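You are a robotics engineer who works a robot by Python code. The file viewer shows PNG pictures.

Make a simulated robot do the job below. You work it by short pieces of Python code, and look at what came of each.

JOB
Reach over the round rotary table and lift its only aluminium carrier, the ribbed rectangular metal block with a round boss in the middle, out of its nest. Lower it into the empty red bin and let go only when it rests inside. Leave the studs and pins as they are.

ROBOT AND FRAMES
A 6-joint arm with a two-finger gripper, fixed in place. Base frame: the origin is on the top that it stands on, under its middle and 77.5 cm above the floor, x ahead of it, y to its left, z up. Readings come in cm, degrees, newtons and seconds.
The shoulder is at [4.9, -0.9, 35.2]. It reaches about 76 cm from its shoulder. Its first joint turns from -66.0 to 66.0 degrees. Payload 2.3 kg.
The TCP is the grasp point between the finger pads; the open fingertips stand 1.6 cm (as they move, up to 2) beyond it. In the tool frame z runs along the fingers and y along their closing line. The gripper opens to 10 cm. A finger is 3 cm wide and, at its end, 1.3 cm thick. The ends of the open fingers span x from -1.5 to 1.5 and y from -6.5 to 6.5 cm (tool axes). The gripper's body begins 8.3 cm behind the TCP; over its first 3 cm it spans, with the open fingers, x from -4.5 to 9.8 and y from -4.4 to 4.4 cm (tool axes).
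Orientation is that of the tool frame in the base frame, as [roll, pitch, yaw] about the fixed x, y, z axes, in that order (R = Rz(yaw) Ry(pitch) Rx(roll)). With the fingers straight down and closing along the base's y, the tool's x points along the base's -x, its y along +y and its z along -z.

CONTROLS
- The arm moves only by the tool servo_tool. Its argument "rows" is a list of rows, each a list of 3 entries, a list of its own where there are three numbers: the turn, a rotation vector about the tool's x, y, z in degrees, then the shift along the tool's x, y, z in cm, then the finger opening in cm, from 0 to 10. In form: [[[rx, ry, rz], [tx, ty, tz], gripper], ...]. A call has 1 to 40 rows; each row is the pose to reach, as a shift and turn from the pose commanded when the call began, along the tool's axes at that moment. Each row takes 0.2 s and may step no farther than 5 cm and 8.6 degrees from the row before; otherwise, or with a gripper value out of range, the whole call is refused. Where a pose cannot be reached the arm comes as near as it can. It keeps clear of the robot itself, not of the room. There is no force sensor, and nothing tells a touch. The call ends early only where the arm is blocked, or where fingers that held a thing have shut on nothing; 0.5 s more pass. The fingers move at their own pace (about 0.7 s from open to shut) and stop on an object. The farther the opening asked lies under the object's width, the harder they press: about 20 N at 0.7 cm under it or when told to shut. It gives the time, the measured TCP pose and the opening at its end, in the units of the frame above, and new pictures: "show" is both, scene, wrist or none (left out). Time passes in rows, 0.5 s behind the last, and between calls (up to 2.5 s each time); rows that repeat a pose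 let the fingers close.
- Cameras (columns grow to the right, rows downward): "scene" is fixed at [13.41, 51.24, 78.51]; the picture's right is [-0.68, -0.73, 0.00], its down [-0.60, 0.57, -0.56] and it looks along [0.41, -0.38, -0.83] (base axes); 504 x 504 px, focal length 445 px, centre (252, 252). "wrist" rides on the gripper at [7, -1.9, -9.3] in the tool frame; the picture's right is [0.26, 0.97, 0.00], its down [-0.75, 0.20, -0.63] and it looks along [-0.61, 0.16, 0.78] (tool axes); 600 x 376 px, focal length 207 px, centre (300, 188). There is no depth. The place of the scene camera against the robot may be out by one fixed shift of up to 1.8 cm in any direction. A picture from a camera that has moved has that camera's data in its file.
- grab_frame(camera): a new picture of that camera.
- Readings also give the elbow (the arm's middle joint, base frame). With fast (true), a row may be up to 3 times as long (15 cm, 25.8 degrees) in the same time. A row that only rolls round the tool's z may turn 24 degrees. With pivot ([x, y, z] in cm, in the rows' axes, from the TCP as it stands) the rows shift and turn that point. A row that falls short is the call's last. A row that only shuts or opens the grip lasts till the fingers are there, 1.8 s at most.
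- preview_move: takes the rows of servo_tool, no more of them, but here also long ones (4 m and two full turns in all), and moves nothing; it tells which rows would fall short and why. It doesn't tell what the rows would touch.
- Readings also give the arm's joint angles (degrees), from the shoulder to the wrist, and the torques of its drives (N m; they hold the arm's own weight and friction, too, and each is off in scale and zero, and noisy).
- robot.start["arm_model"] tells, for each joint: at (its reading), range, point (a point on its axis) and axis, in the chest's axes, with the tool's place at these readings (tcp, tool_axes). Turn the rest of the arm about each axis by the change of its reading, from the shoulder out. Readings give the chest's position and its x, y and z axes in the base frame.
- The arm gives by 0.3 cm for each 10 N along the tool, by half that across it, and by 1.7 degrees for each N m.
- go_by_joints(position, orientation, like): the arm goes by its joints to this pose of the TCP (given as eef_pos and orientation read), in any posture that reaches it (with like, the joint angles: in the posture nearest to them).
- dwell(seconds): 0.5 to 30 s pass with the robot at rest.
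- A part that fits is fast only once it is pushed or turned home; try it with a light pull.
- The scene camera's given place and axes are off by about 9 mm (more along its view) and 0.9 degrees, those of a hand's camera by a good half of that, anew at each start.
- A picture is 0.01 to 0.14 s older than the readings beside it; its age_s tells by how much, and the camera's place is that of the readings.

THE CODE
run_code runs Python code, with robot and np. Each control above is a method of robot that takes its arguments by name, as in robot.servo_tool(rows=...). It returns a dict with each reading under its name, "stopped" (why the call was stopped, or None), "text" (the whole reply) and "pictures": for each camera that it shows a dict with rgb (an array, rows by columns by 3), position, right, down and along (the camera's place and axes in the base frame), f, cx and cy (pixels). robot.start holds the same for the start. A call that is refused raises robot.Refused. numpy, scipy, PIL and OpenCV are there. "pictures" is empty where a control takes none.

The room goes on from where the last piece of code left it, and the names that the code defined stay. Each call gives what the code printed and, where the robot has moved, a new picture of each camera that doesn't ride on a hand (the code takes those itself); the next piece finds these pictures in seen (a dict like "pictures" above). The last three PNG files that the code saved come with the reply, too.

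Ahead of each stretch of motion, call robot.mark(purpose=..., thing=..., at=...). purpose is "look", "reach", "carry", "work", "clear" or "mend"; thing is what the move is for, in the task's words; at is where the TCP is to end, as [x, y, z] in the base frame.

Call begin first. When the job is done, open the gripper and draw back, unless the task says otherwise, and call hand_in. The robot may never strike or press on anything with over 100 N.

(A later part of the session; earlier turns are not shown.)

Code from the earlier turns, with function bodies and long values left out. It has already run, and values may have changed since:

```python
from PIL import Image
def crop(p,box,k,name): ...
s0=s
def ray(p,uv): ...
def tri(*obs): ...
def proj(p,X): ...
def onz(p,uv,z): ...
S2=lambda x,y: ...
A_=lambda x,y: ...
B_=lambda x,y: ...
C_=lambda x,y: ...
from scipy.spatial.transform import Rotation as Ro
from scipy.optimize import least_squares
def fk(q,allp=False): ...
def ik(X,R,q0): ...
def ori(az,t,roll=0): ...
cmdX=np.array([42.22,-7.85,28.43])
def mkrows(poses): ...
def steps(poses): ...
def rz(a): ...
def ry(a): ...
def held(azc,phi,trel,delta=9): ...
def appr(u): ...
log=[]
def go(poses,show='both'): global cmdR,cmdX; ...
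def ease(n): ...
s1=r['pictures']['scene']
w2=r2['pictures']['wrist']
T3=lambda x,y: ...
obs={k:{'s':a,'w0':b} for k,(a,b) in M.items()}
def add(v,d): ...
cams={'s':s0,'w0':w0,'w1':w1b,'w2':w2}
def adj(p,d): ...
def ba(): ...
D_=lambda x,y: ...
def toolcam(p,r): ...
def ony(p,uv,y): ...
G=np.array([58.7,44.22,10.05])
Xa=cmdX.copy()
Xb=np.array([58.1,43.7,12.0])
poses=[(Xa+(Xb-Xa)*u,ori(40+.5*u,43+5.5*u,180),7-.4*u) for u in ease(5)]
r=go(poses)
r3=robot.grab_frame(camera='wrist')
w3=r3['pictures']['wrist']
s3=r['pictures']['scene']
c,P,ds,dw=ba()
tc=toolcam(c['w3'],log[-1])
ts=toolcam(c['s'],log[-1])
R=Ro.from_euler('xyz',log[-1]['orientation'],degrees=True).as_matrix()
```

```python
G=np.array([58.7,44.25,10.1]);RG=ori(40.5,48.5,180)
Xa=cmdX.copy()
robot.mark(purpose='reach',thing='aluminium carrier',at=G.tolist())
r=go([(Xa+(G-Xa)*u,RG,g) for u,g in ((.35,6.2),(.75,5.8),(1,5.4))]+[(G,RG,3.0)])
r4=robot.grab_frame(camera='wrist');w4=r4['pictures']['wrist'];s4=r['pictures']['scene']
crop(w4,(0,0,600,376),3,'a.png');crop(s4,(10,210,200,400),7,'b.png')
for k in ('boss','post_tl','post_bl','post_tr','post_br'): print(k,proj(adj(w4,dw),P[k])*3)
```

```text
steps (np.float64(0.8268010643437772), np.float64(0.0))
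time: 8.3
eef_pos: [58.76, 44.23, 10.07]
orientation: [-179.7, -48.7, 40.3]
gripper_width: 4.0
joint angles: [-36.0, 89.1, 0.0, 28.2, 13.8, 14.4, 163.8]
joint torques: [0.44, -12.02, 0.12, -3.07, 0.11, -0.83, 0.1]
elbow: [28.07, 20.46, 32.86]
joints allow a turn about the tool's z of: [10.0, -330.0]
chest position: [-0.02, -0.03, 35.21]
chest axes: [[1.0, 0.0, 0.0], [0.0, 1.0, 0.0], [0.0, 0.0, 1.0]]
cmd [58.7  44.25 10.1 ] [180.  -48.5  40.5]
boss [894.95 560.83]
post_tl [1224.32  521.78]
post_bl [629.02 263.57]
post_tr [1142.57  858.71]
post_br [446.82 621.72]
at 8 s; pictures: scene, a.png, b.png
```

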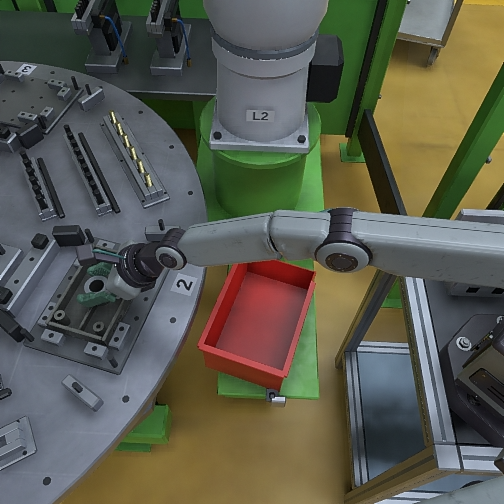

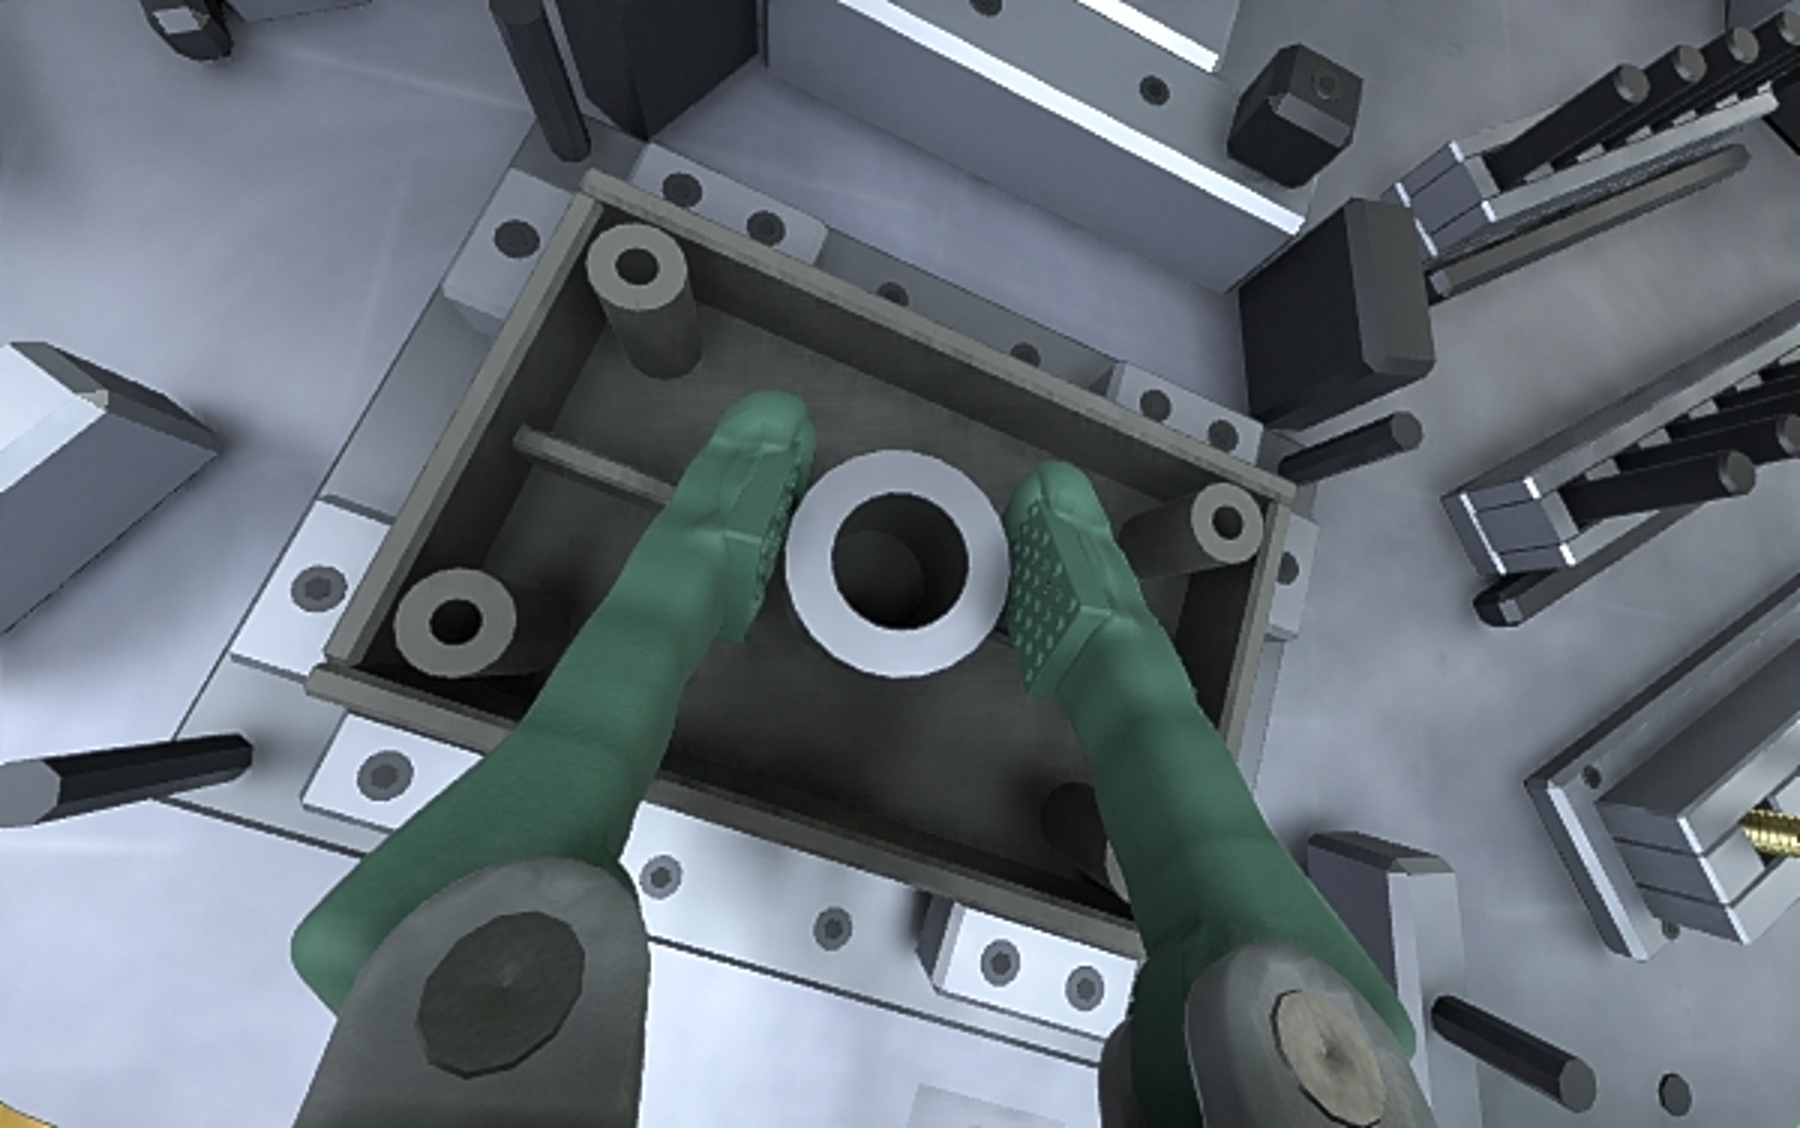

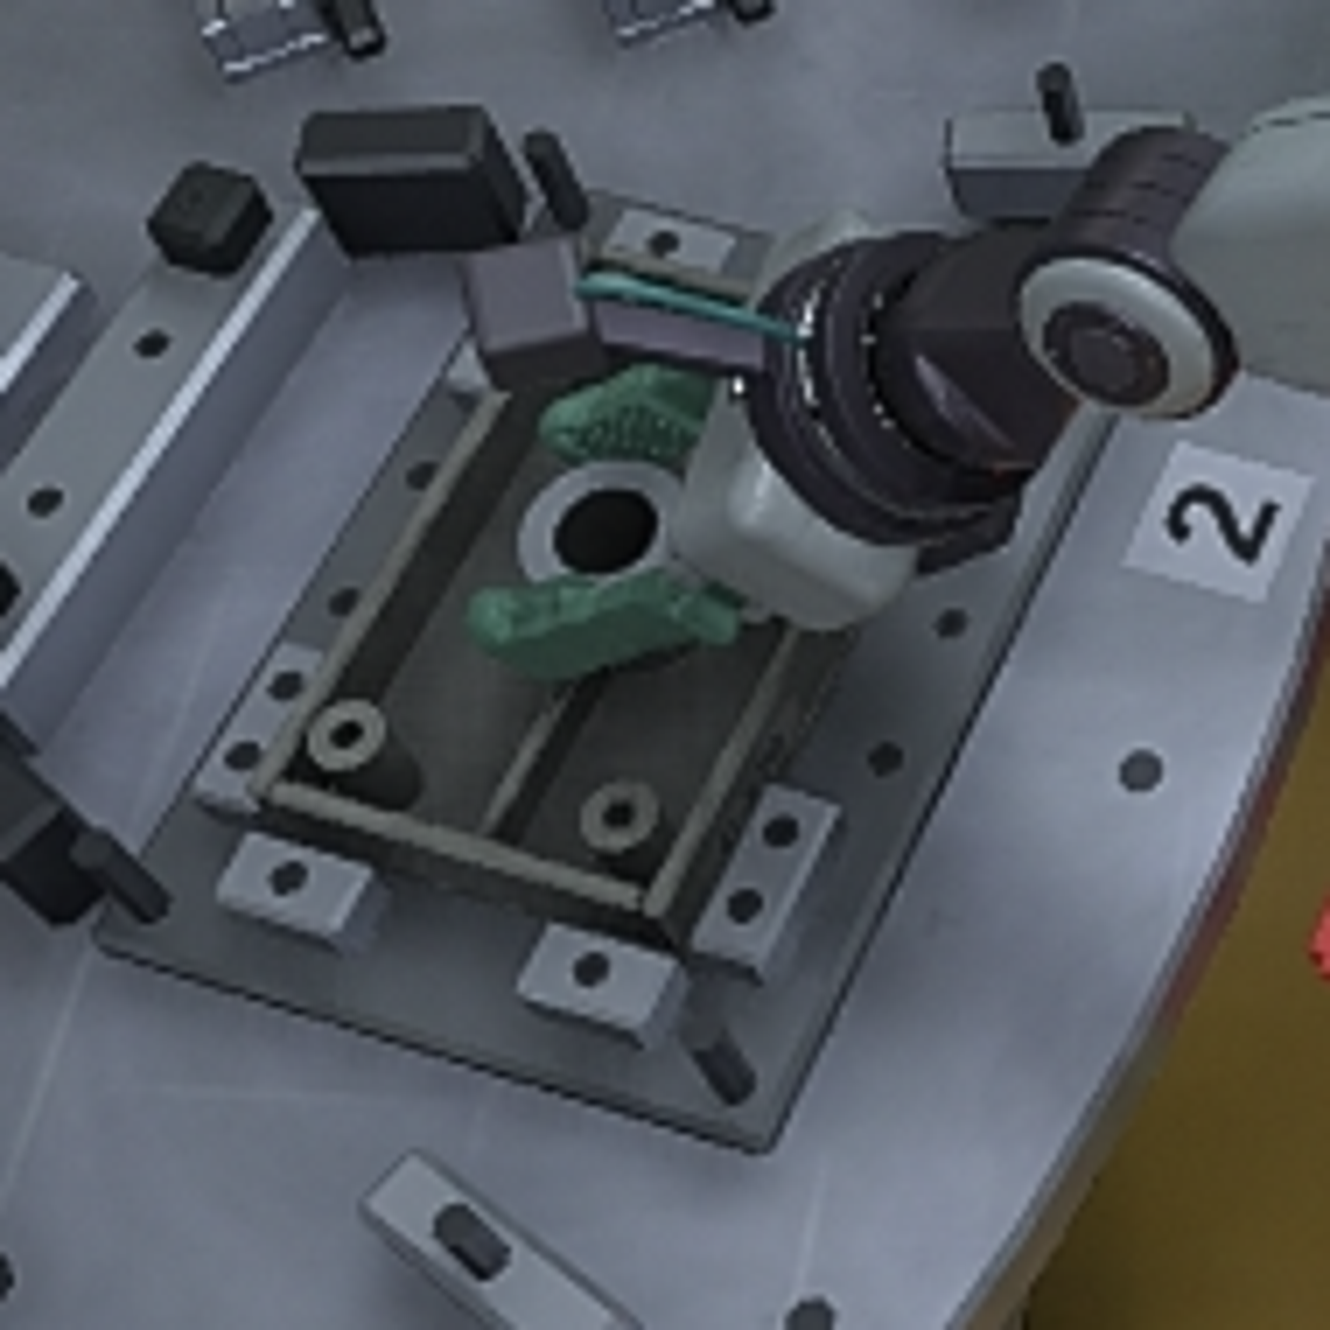

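```python
robot.mark(purpose='carry',thing='aluminium carrier',at=[41,21.5,-5])
r=go([(G+[0,0,dz],RG,3.0) for dz in (.3,.9,1.7,2.6,3.4,3.8)])
r5=robot.grab_frame(camera='wrist');w5=r5['pictures']['wrist'];s5=r['pictures']['scene']
crop(w5,(0,0,600,376),3,'a.png');crop(s5,(10,210,200,400),7,'b.png')
```

```text
steps (np.float64(0.9000000000000004), np.float64(0.0))
time: 10.1
eef_pos: [58.75, 44.27, 13.9]
orientation: [-179.6, -48.5, 40.2]
gripper_width: 3.65
joint angles: [-36.0, 82.2, 0.0, 34.7, 13.4, 15.1, 164.2]
joint torques: [0.06, -15.47, 0.35, -5.12, 0.23, -1.69, 0.11]
elbow: [28.28, 20.3, 36.42]
joints allow a turn about the tool's z of: [10.0, -340.0]
chest position: [-0.02, -0.03, 35.21]
chest axes: [[1.0, 0.0, -0.0001], [0.0, 1.0, -0.0001], [0.0001, 0.0001, 1.0]]
cmd [58.7  44.25 13.9 ] [180.  -48.5  40.5]
at 10 s; pictures: scene, a.png, b.png
```

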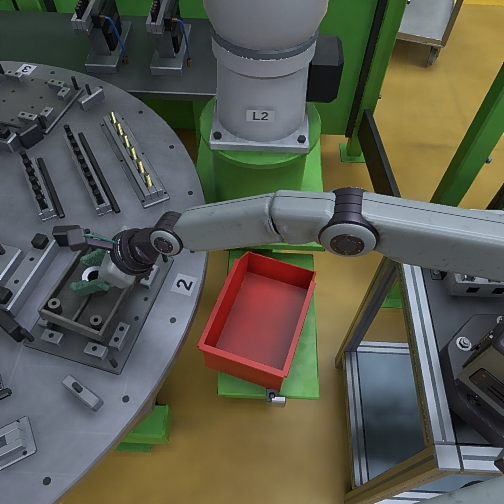

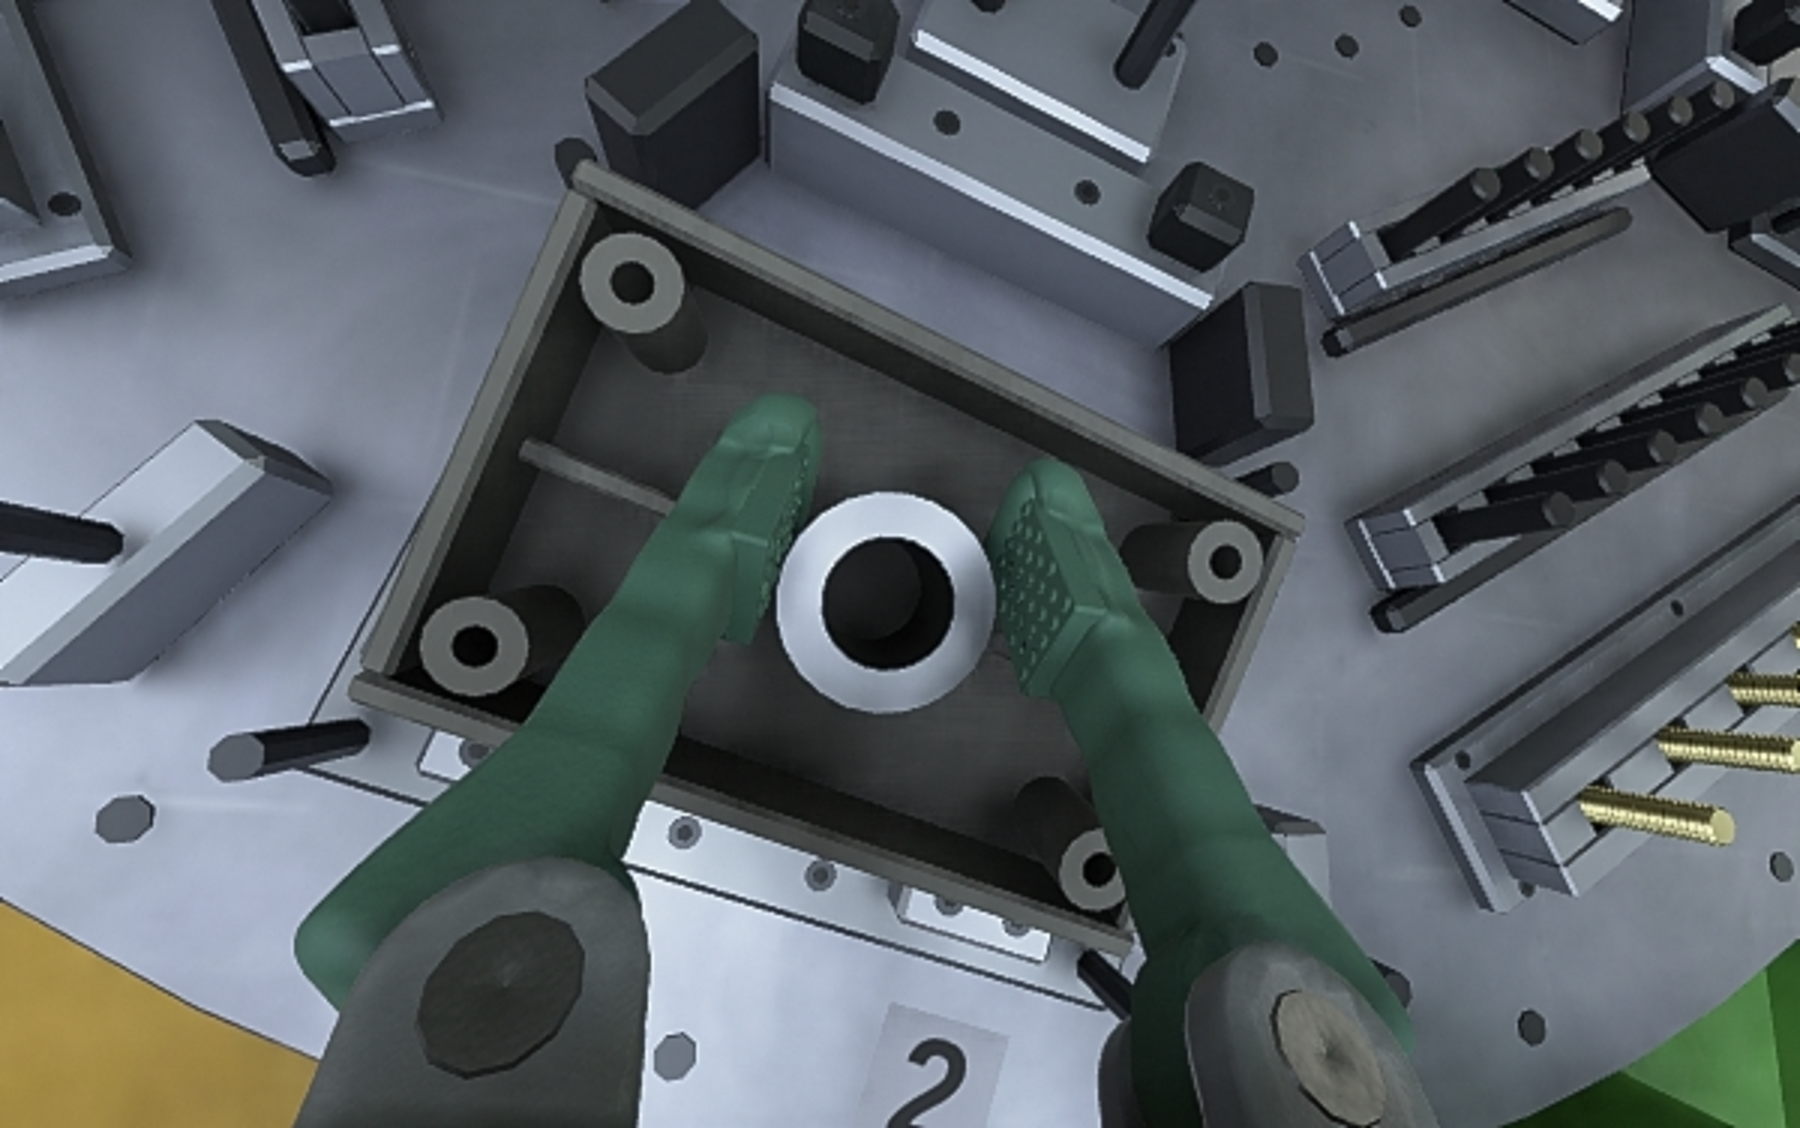

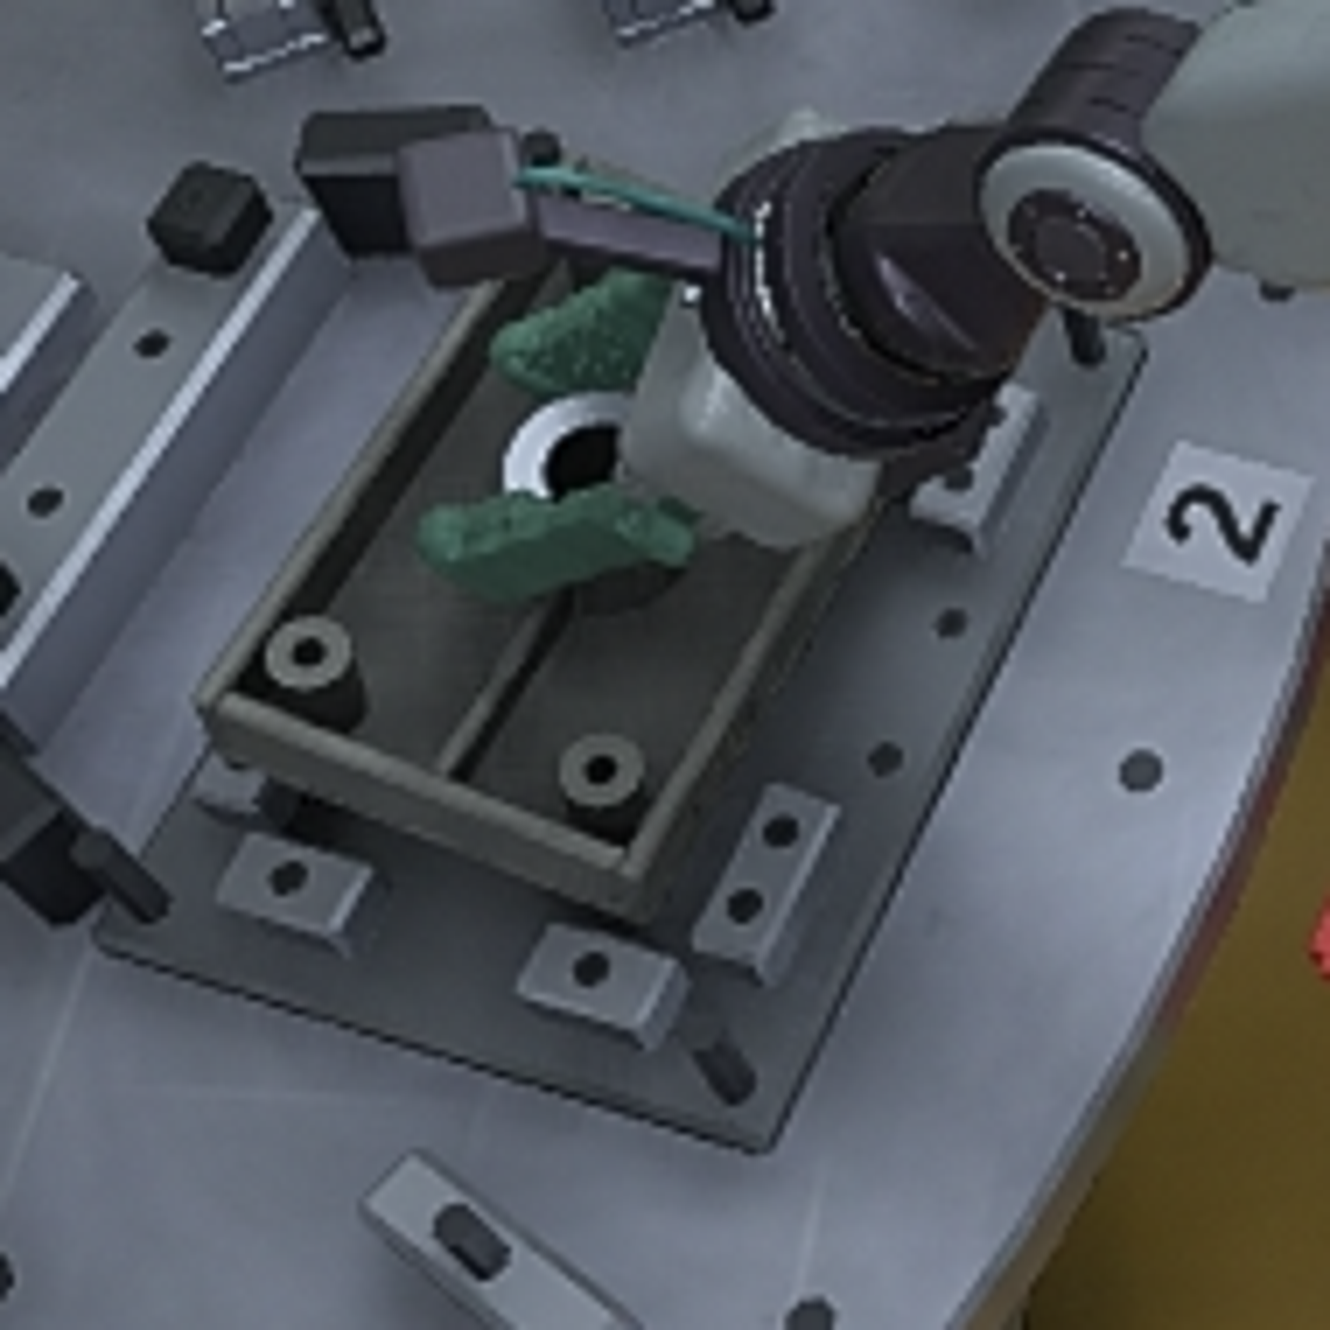

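```python
azc=np.degrees(np.arctan2(*(P['post_tl']+P['post_bl']-P['post_tr']-P['post_br'])[1::-1]));print(azc,np.degrees(np.arctan2(*(P['post_bl']+P['post_br']-P['post_tr']-P['post_tl'])[1::-1]))-90)
azc=30.7
mod={k:rz(azc).T@(P[k]-P['boss']) for k in ('boss','post_tl','post_bl','post_tr','post_br','c_tl','c_bl','c_br','c_tr','rib_l','rib_r')};print(mod)
def pnp(ob,r,x0=None):
    X=np.array(r['eef_pos']);Rt=Ro.from_euler('xyz',r['orientation'],degrees=True).as_matrix()
    def pose(x): return x[:3],Ro.from_euler('xyz',x[3:],degrees=True).as_matrix()
    def f(x):
        t,R=pose(x)
        return np.concatenate([proj(cam,t+R@mod[k])-uv for cam,d in ob for k,uv in d.items()])
    o=least_squares(f,np.r_[X,0,0,30],loss='soft_l1');t,R=pose(o.x)
    print('boss top',t,'rpy',o.x[3:],'rms',np.sqrt(np.mean(o.fun**2)).round(2),'| boss in tool',Rt.T@(t-X),'up in tool',Rt.T@R[:,2],'| tcp in carrier',R.T@(X-t))
    for y in (-2.1,2.1): print('  lower tip ball in carrier',R.T@(X+Rt@[-.8,y,1.2]-t))
    print('  bottom corners',[(t+R@[a*5.4,b*8.4,-4.2]).round(1).tolist() for a in (1,-1) for b in (1,-1)])
    return t,R
def t3(**d): return {k:T3(*v) for k,v in d.items()}
pnp([(adj(w4,dw),t3(boss=(900,561),post_tl=(1227,523),post_bl=(637,266),post_br=(455,621),c_bl=(587,168),c_tl=(1298,487),c_br=(303,692),rib_l=(516,435)))],log[-2])
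pnp([(adj(w5,dw),t3(boss=(888,603),post_tl=(1225,562),post_bl=(632,282),post_br=(475,646),post_tr=(1098,870),c_bl=(579,158),c_tl=(1307,519),c_br=(348,699),rib_l=(522,447)))],log[-1])
crop(w4,(230,110,400,260),8,'a.png');crop(w5,(230,110,400,260),8,'b.png')
r6=robot.grab_frame(camera='wrist');w6=r6['pictures']['wrist'];crop(w6,(230,110,400,260),8,'c.png');print(r6['text'],[k for k in r6])
```

```text
30.937959058775963 30.610712931207075
{'boss': array([0., 0., 0.]), 'post_tl': array([ 3.58, -6.54, -0.6 ]), 'post_bl': array([ 3.6 ,  6.57, -0.6 ]), 'post_tr': array([-3.56, -6.57, -0.65]), 'post_br': array([-3.54,  6.54, -0.57]), 'c_tl': array([ 5.31, -8.32, -0.97]), 'c_bl': array([ 5.34,  8.4 , -1.06]), 'c_br': array([-5.37,  8.38, -1.17]), 'c_tr': array([-5.35, -8.37, -1.2 ]), 'rib_l': array([-0.04,  7.69, -1.94]), 'rib_r': array([ 0.01, -7.78, -2.1 ])}
boss top [58.66 44.06 10.02] rpy [ 0.08  0.29 30.67] rms 0.25 | boss in tool [-0.16  0.06 -0.11] up in tool [ 0.75 -0.   -0.66] | tcp in carrier [0.17 0.09 0.05]
  lower tip ball in carrier [ 0.19  2.23 -1.34]
  lower tip ball in carrier [ 0.91 -1.91 -1.34]
  bottom corners [[59.0, 54.0, 5.8], [67.6, 39.6, 5.8], [49.7, 48.5, 5.9], [58.3, 34.1, 5.8]]
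boss top [58.02 43.66 13.17] rpy [  2.27 -11.13  29.  ] rms 0.41 | boss in tool [-1.18 -0.01 -0.23] up in tool [ 0.6 -0.  -0.8] | tcp in carrier [1.06 0.2  0.53]
  lower tip ball in carrier [ 0.73  2.28 -0.9 ]
  lower tip ball in carrier [ 1.55 -1.84 -0.92]
  bottom corners [[59.2, 54.1, 10.4], [67.4, 39.5, 9.8], [49.9, 48.9, 8.3], [58.1, 34.3, 7.7]]
taken ['stopped', 'text', 'taken', 'pictures']
at 10 s; pictures: a.png, b.png, c.png
```

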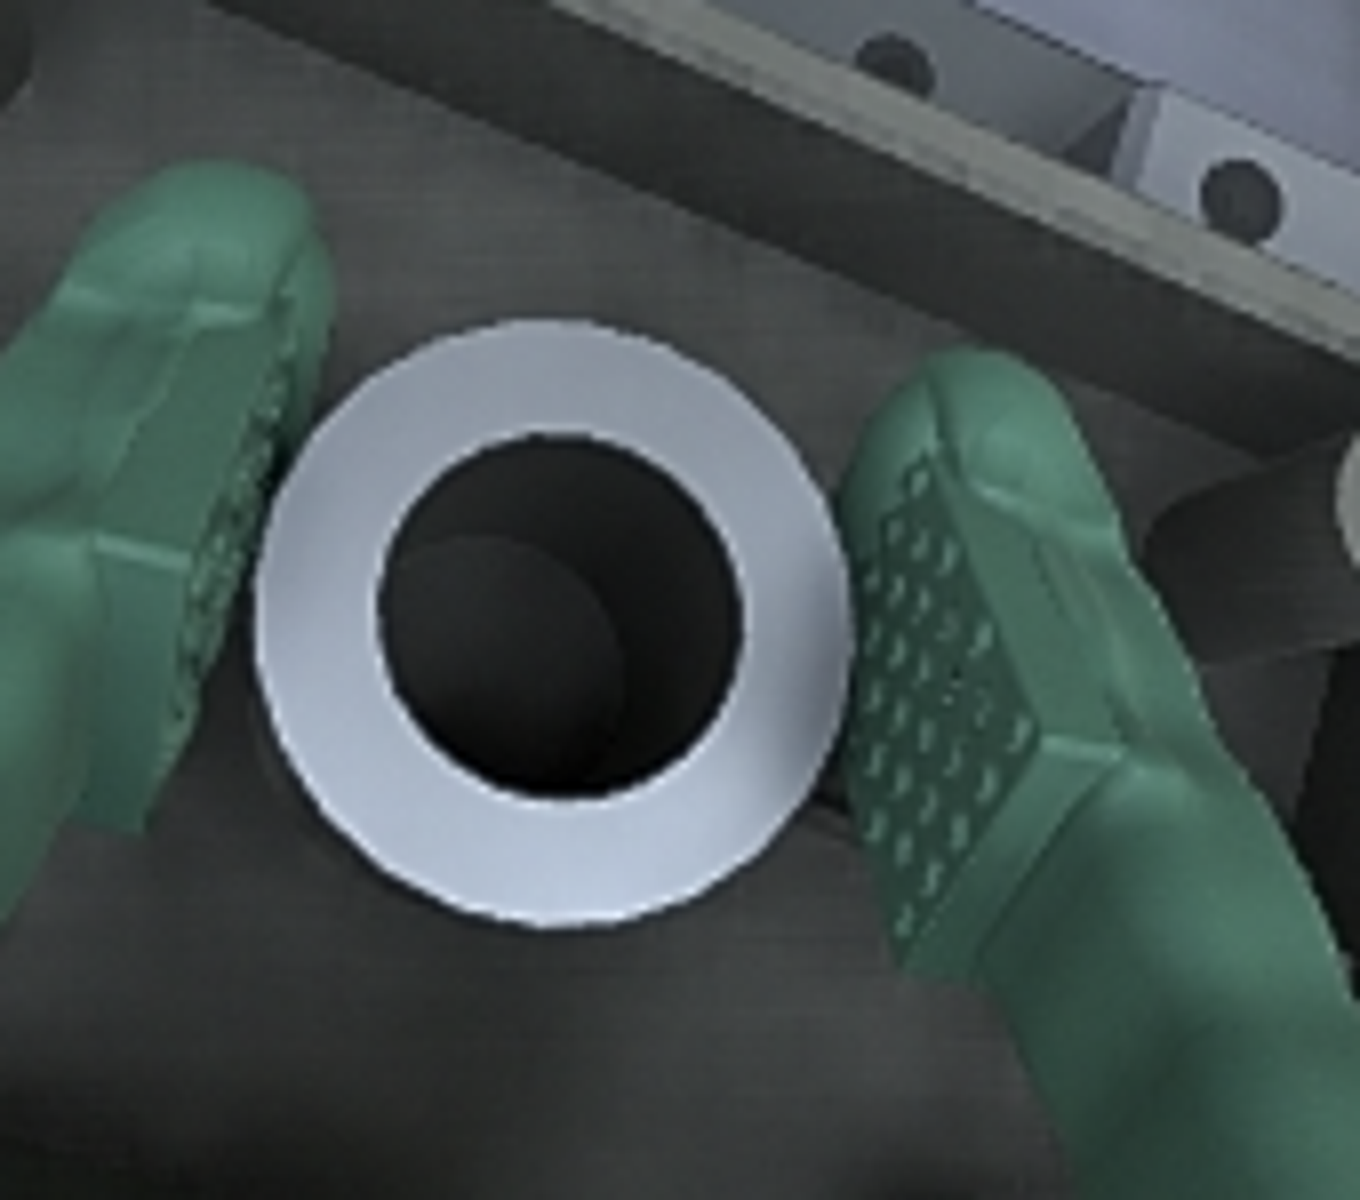

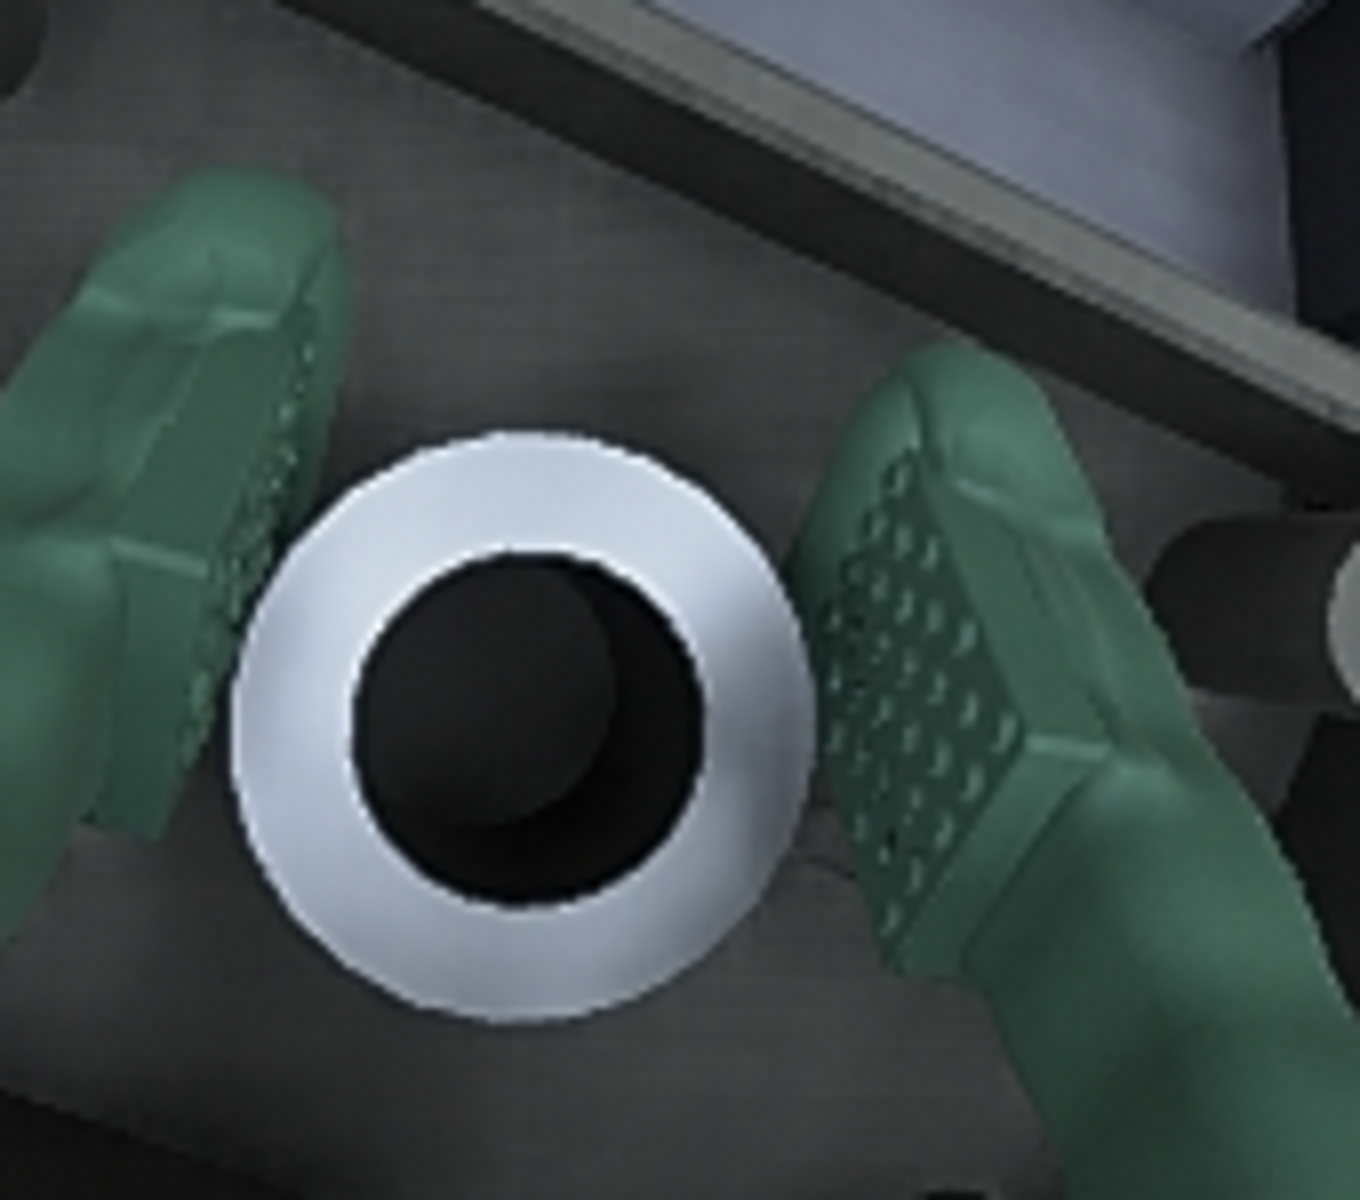

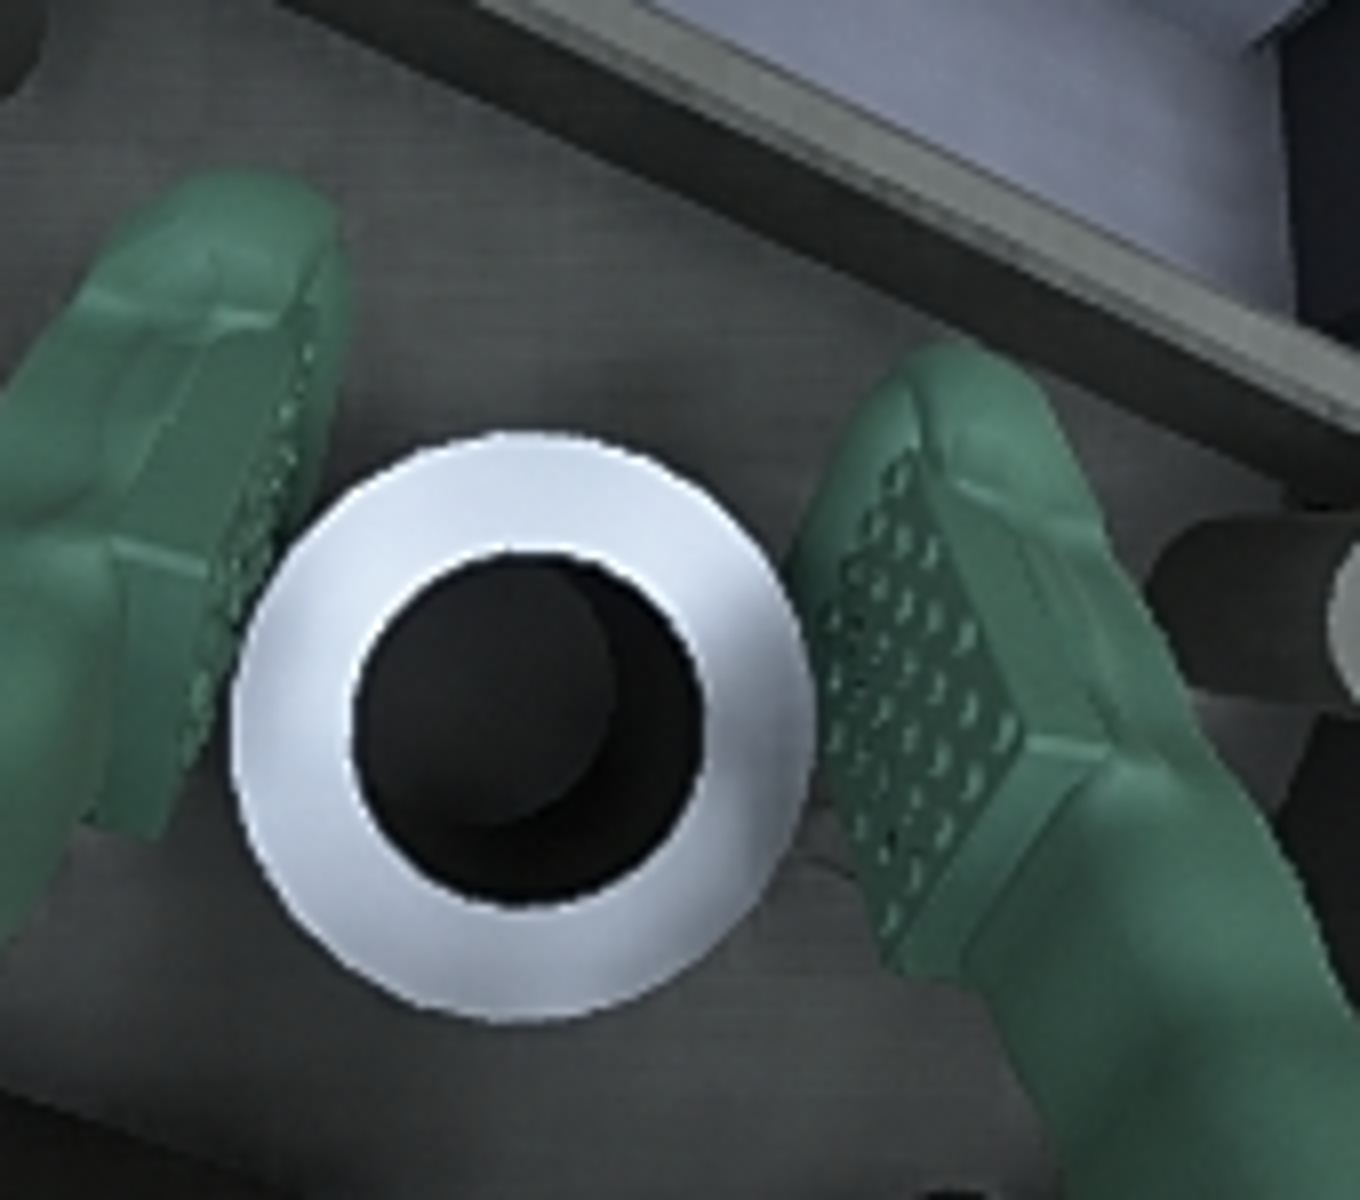

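```python
E_=lambda x,y:(230+x/8,110+y/8)
tc=toolcam(adj(w4,dw),log[-2]);print(tc['position'],tc['right'],tc['down'],tc['along'])
Mi=np.diag([1,-1,1.]);tm=dict(tc);tm.update({k:Mi@tc[k] for k in ('position','right','down','along')})
for n,l,rr in (('base+',(190,558),(1040,740)),('base-',(145,830),(905,970)),('tip+',(272,318),(965,488)),('end',(318,232),(935,372)),('base+out',(92,538),(1122,752))):
    print(n,*tri((tc,E_(*rr)),(tm,E_(*l))))
print('w5')
for n,l,rr in (('base+',(208,565),(1025,738)),('base-',(160,838),(897,968)),('tip+',(285,322),(948,485)),('end',(335,243),(912,372)),('base+out',(110,543),(1108,750))):
    print(n,*tri((tc,E_(*rr)),(tm,E_(*l))))
import cv2
def overlay(p,cam,box,k,name,lines,gam=.7):
    im=np.array(Image.fromarray(p['rgb']).crop(box).resize(((box[2]-box[0])*k,(box[3]-box[1])*k),Image.BICUBIC))
    im=(255*(im/255.)**gam).astype(np.uint8)
    for L,col in lines:
        pts=np.array([(proj(cam,x)-box[:2])*k for x in L]).round().astype(np.int32)
        cv2.polylines(im,[pts],True,col,1,cv2.LINE_AA)
    Image.fromarray(im).save(name)
def pad(y): return [[-1.5,y,-1.9],[1.5,y,-1.9],[1.5,y,1.9],[-1.5,y,1.9]]
overlay(s3,toolcam(adj(s3,ds),log[2]),(65,245,135,320),18,'a.png',[(pad(3.25),(255,0,0)),(pad(-3.25),(255,0,0)),(pad(-4.55),(255,255,0))])
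overlay(s1,toolcam(adj(s1,ds),log[0]),(195,150,285,240),14,'b.png',[(pad(4.14),(255,0,0)),(pad(-4.14),(255,0,0)),(pad(-5.44),(255,255,0)),(pad(5.44),(255,255,0))])
overlay(s0,toolcam(adj(s0,ds),robot.start),(345,65,425,150),15,'c.png',[(pad(5),(255,0,0)),(pad(-5),(255,0,0)),(pad(6.3),(255,255,0))])
```

```text
[ 6.62 -1.87 -8.88] [ 0.26  0.97 -0.01] [-0.75  0.2  -0.63] [-0.61  0.17  0.78]
base+ [ 1.39  2.3  -2.3 ] [0.02, 0.02]
base- [-0.54  2.31 -2.36] [0.02, 0.02]
tip+ [ 1.64  2.2  -0.26] [0.03, 0.03]
end [1.87 2.05 0.6 ] [0.03, 0.03]
base+out [ 1.41  2.78 -2.3 ] [0.01, 0.01]
w5
base+ [ 1.39  2.21 -2.31] [0.02, 0.02]
base- [-0.48  2.21 -2.43] [0.0, 0.0]
tip+ [ 1.58  2.12 -0.18] [0.03, 0.03]
end [1.79 1.93 0.68] [0.03, 0.03]
base+out [ 1.41  2.69 -2.31] [0.01, 0.01]
at 10 s; pictures: a.png, b.png, c.png
```

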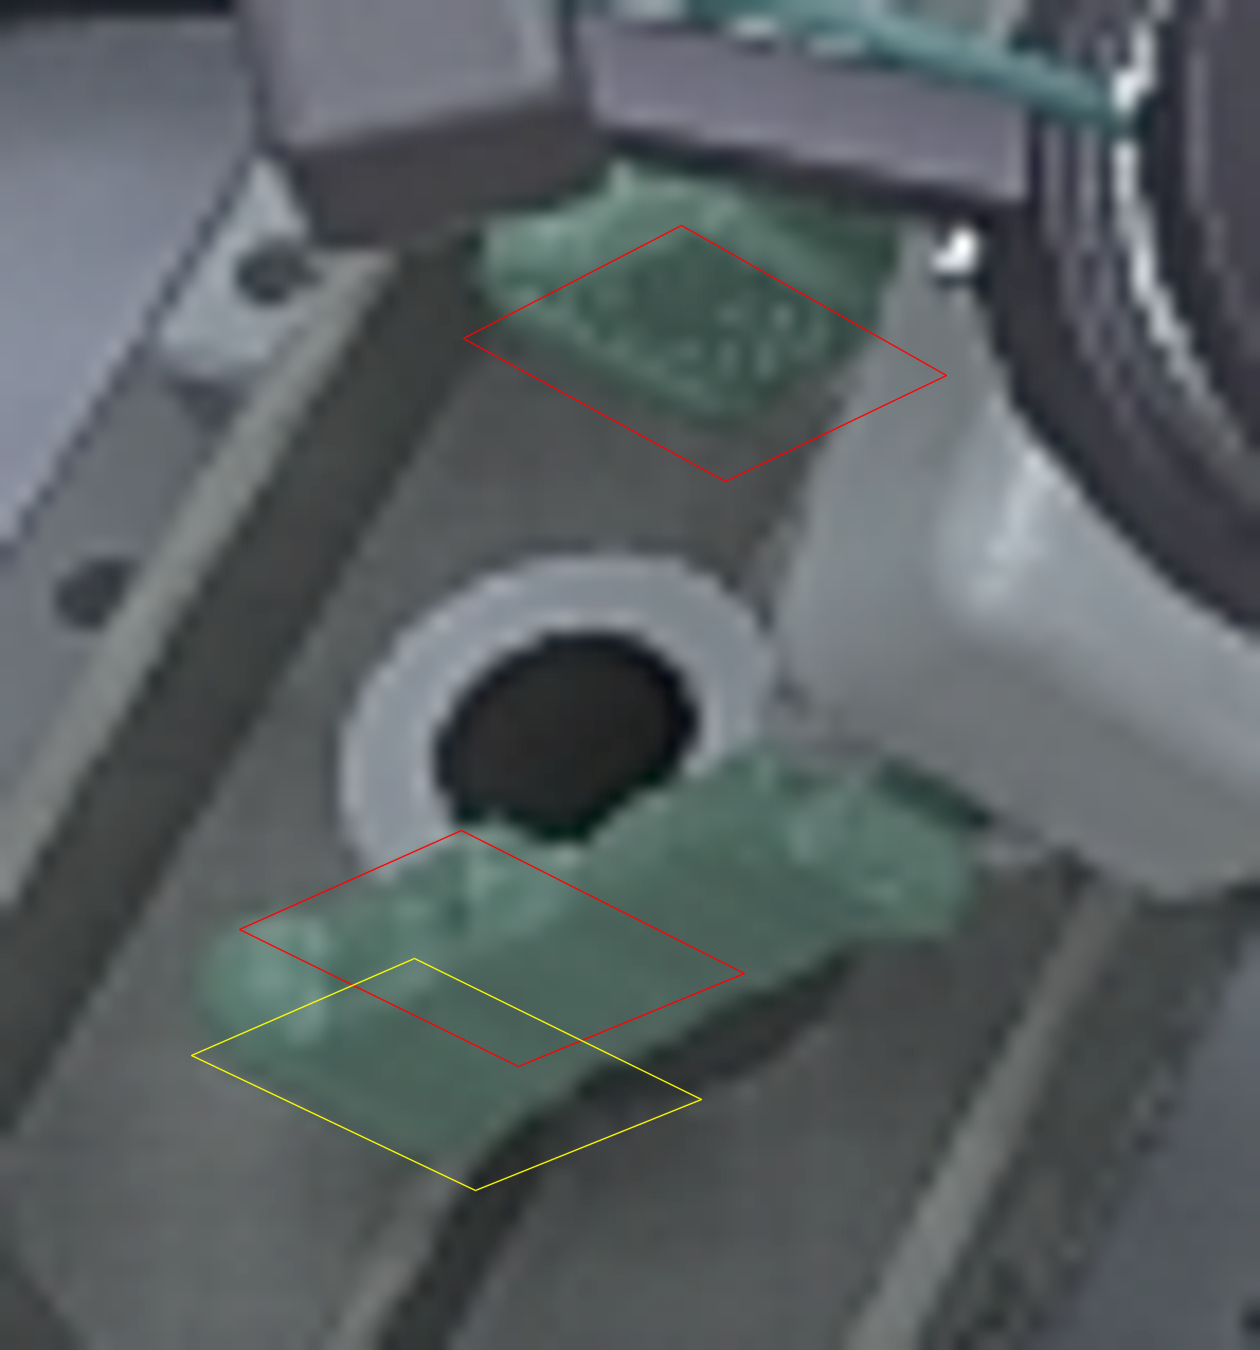

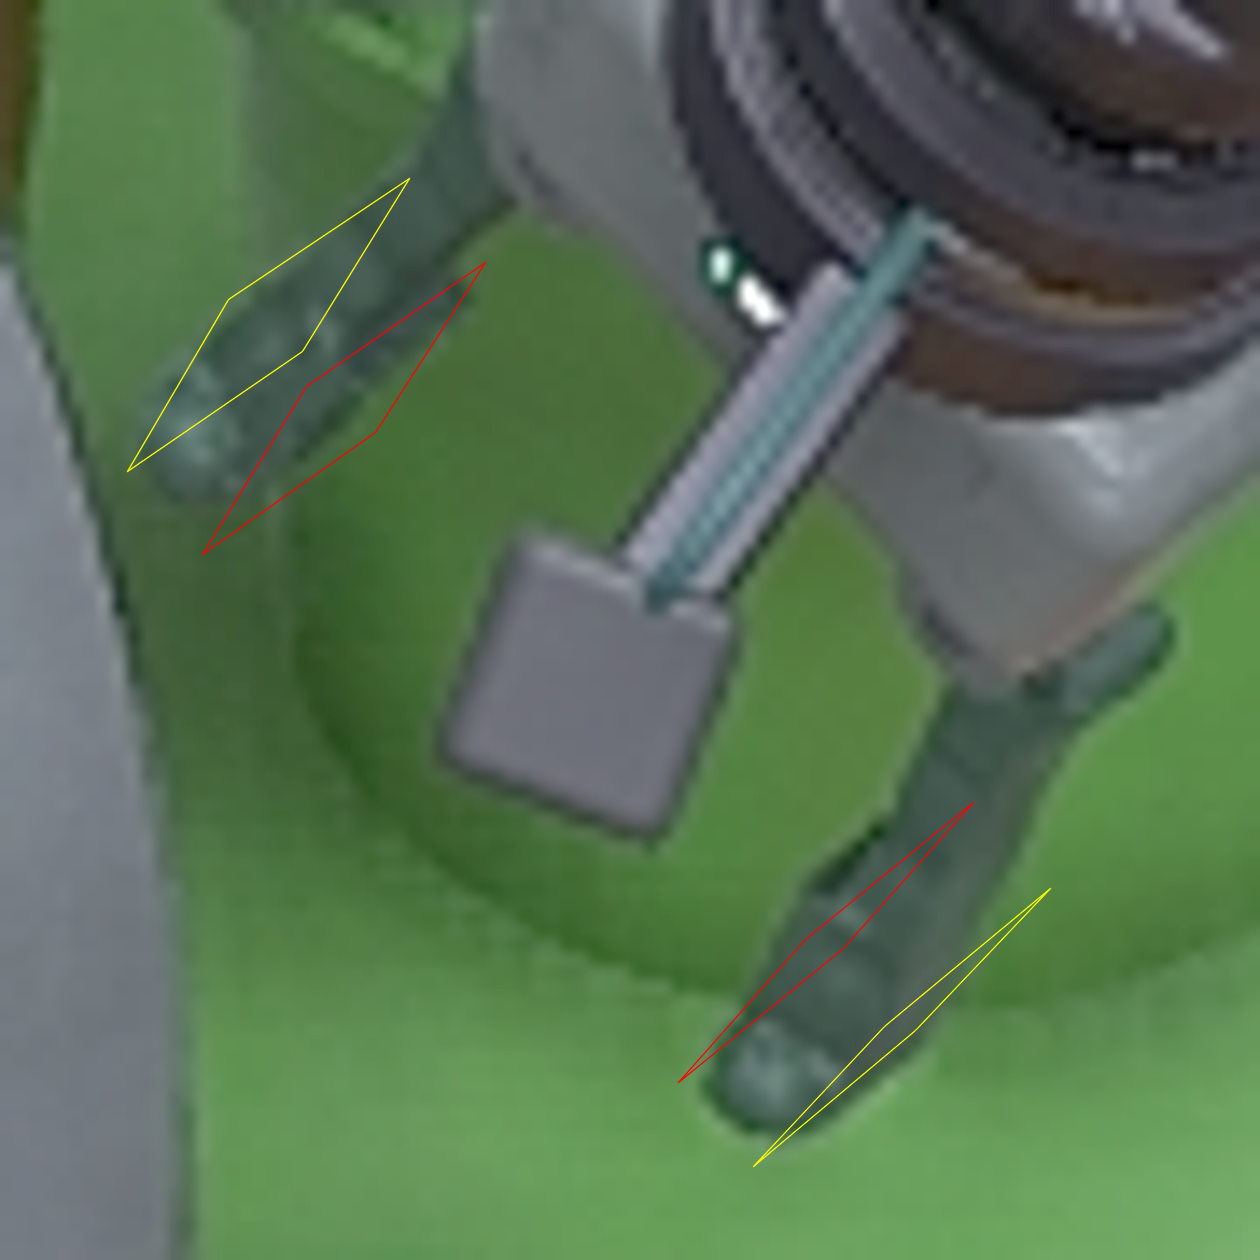

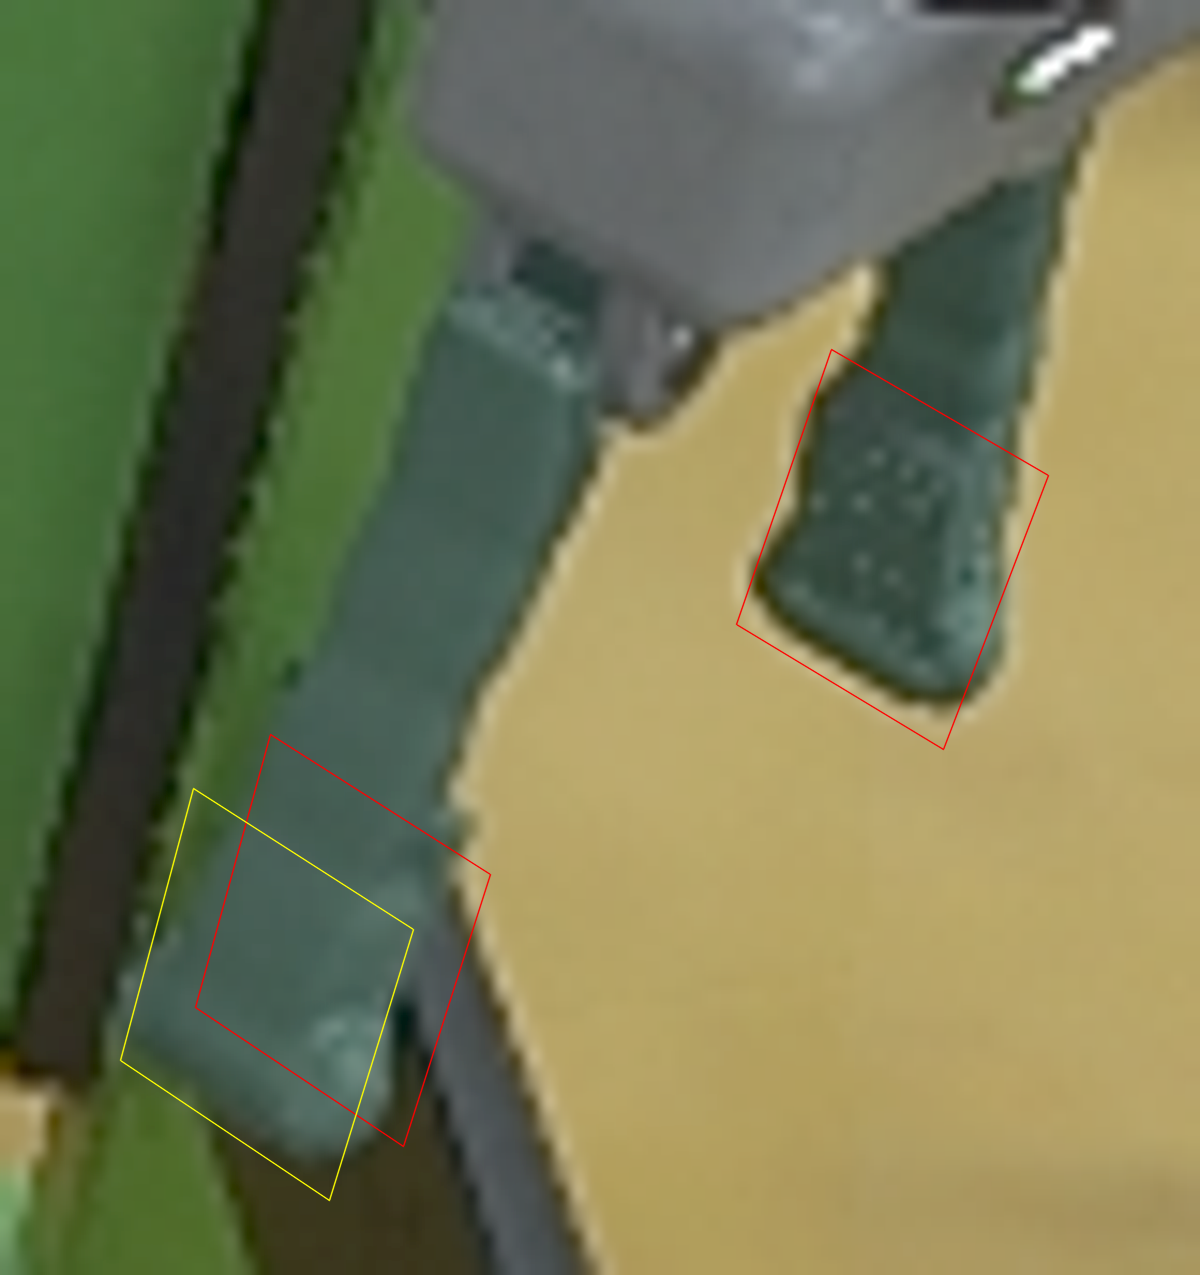

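```python
N0=P['boss'].copy();RN=rz(azc)
nest=lambda X:RN.T@(np.array(X)-N0)
for n,uv in (('near+',(423,657)),('near-',(945,830)),('near-b',(1096,880)),('end+',(452,502)),('end+b',(386,630)),('far+',(816,266)),('far-',(1200,450))):
    print(n,nest(onz(c['w3'],T3(*uv),7.63)))
ea=RN[:,0];er=rz(37)[:,0]
robot.mark(purpose='mend',thing='aluminium carrier',at=(G+.45*er+[0,0,.45]).tolist())
poses=[(np.r_[(G+da*er)[:2],z],ori(42,t,180),3.0) for da,z,t in ((0,13.9,48.5),(0,13.5,48.5),(-.05,12.8,48.5),(-.08,12.1,48.5),(0,11.55,48.7),(.17,11.15,49.1),(.33,10.8,49.5),(.45,10.55,49.8))]
print(robot.preview_move(rows=mkrows(poses))['text'])
r=go(poses)
w7=robot.grab_frame(camera='wrist')['pictures']['wrist'];s7=r['pictures']['scene']
crop(w7,(0,0,600,376),3,'a.png');crop(s7,(10,210,200,400),7,'b.png')
for k in ('boss','post_tl','post_bl','post_tr','post_br'): print(k,proj(adj(w7,dw),P[k])*3)
```

```text
near+ [-5.75  8.2  -2.41]
near- [-5.75 -4.05 -2.41]
near-b [-5.74 -8.17 -2.41]
end+ [-2.45  9.14 -2.41]
end+b [-5.47  9.11 -2.41]
far+ [ 6.63  3.94 -2.41]
far- [ 6.29 -7.95 -2.41]
every row is in reach
steps (np.float64(0.7017834423809094), np.float64(1.5000000000000029))
time: 12.0
eef_pos: [59.16, 44.53, 10.62]
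orientation: [-179.5, -49.5, 41.8]
gripper_width: 3.65
joint angles: [-35.5, 90.9, 0.0, 23.4, 17.7, 17.2, 159.0]
joint torques: [0.83, -14.61, 0.09, -4.13, -0.12, -1.51, 0.19]
elbow: [28.12, 19.9, 32.33]
joints allow a turn about the tool's z of: [10.0, -330.0]
chest position: [-0.02, -0.03, 35.21]
chest axes: [[1.0, 0.0, -0.0001], [0.0, 1.0, 0.0], [0.0001, 0.0, 1.0]]
cmd [59.06 44.52 10.55] [180.  -49.8  42. ]
boss [887.86 590.94]
post_tl [1209.49  557.92]
post_bl [641.95 301.36]
post_tr [1123.21  886.48]
post_br [456.92 640.83]
at 12 s; pictures: scene, a.png, b.png
```

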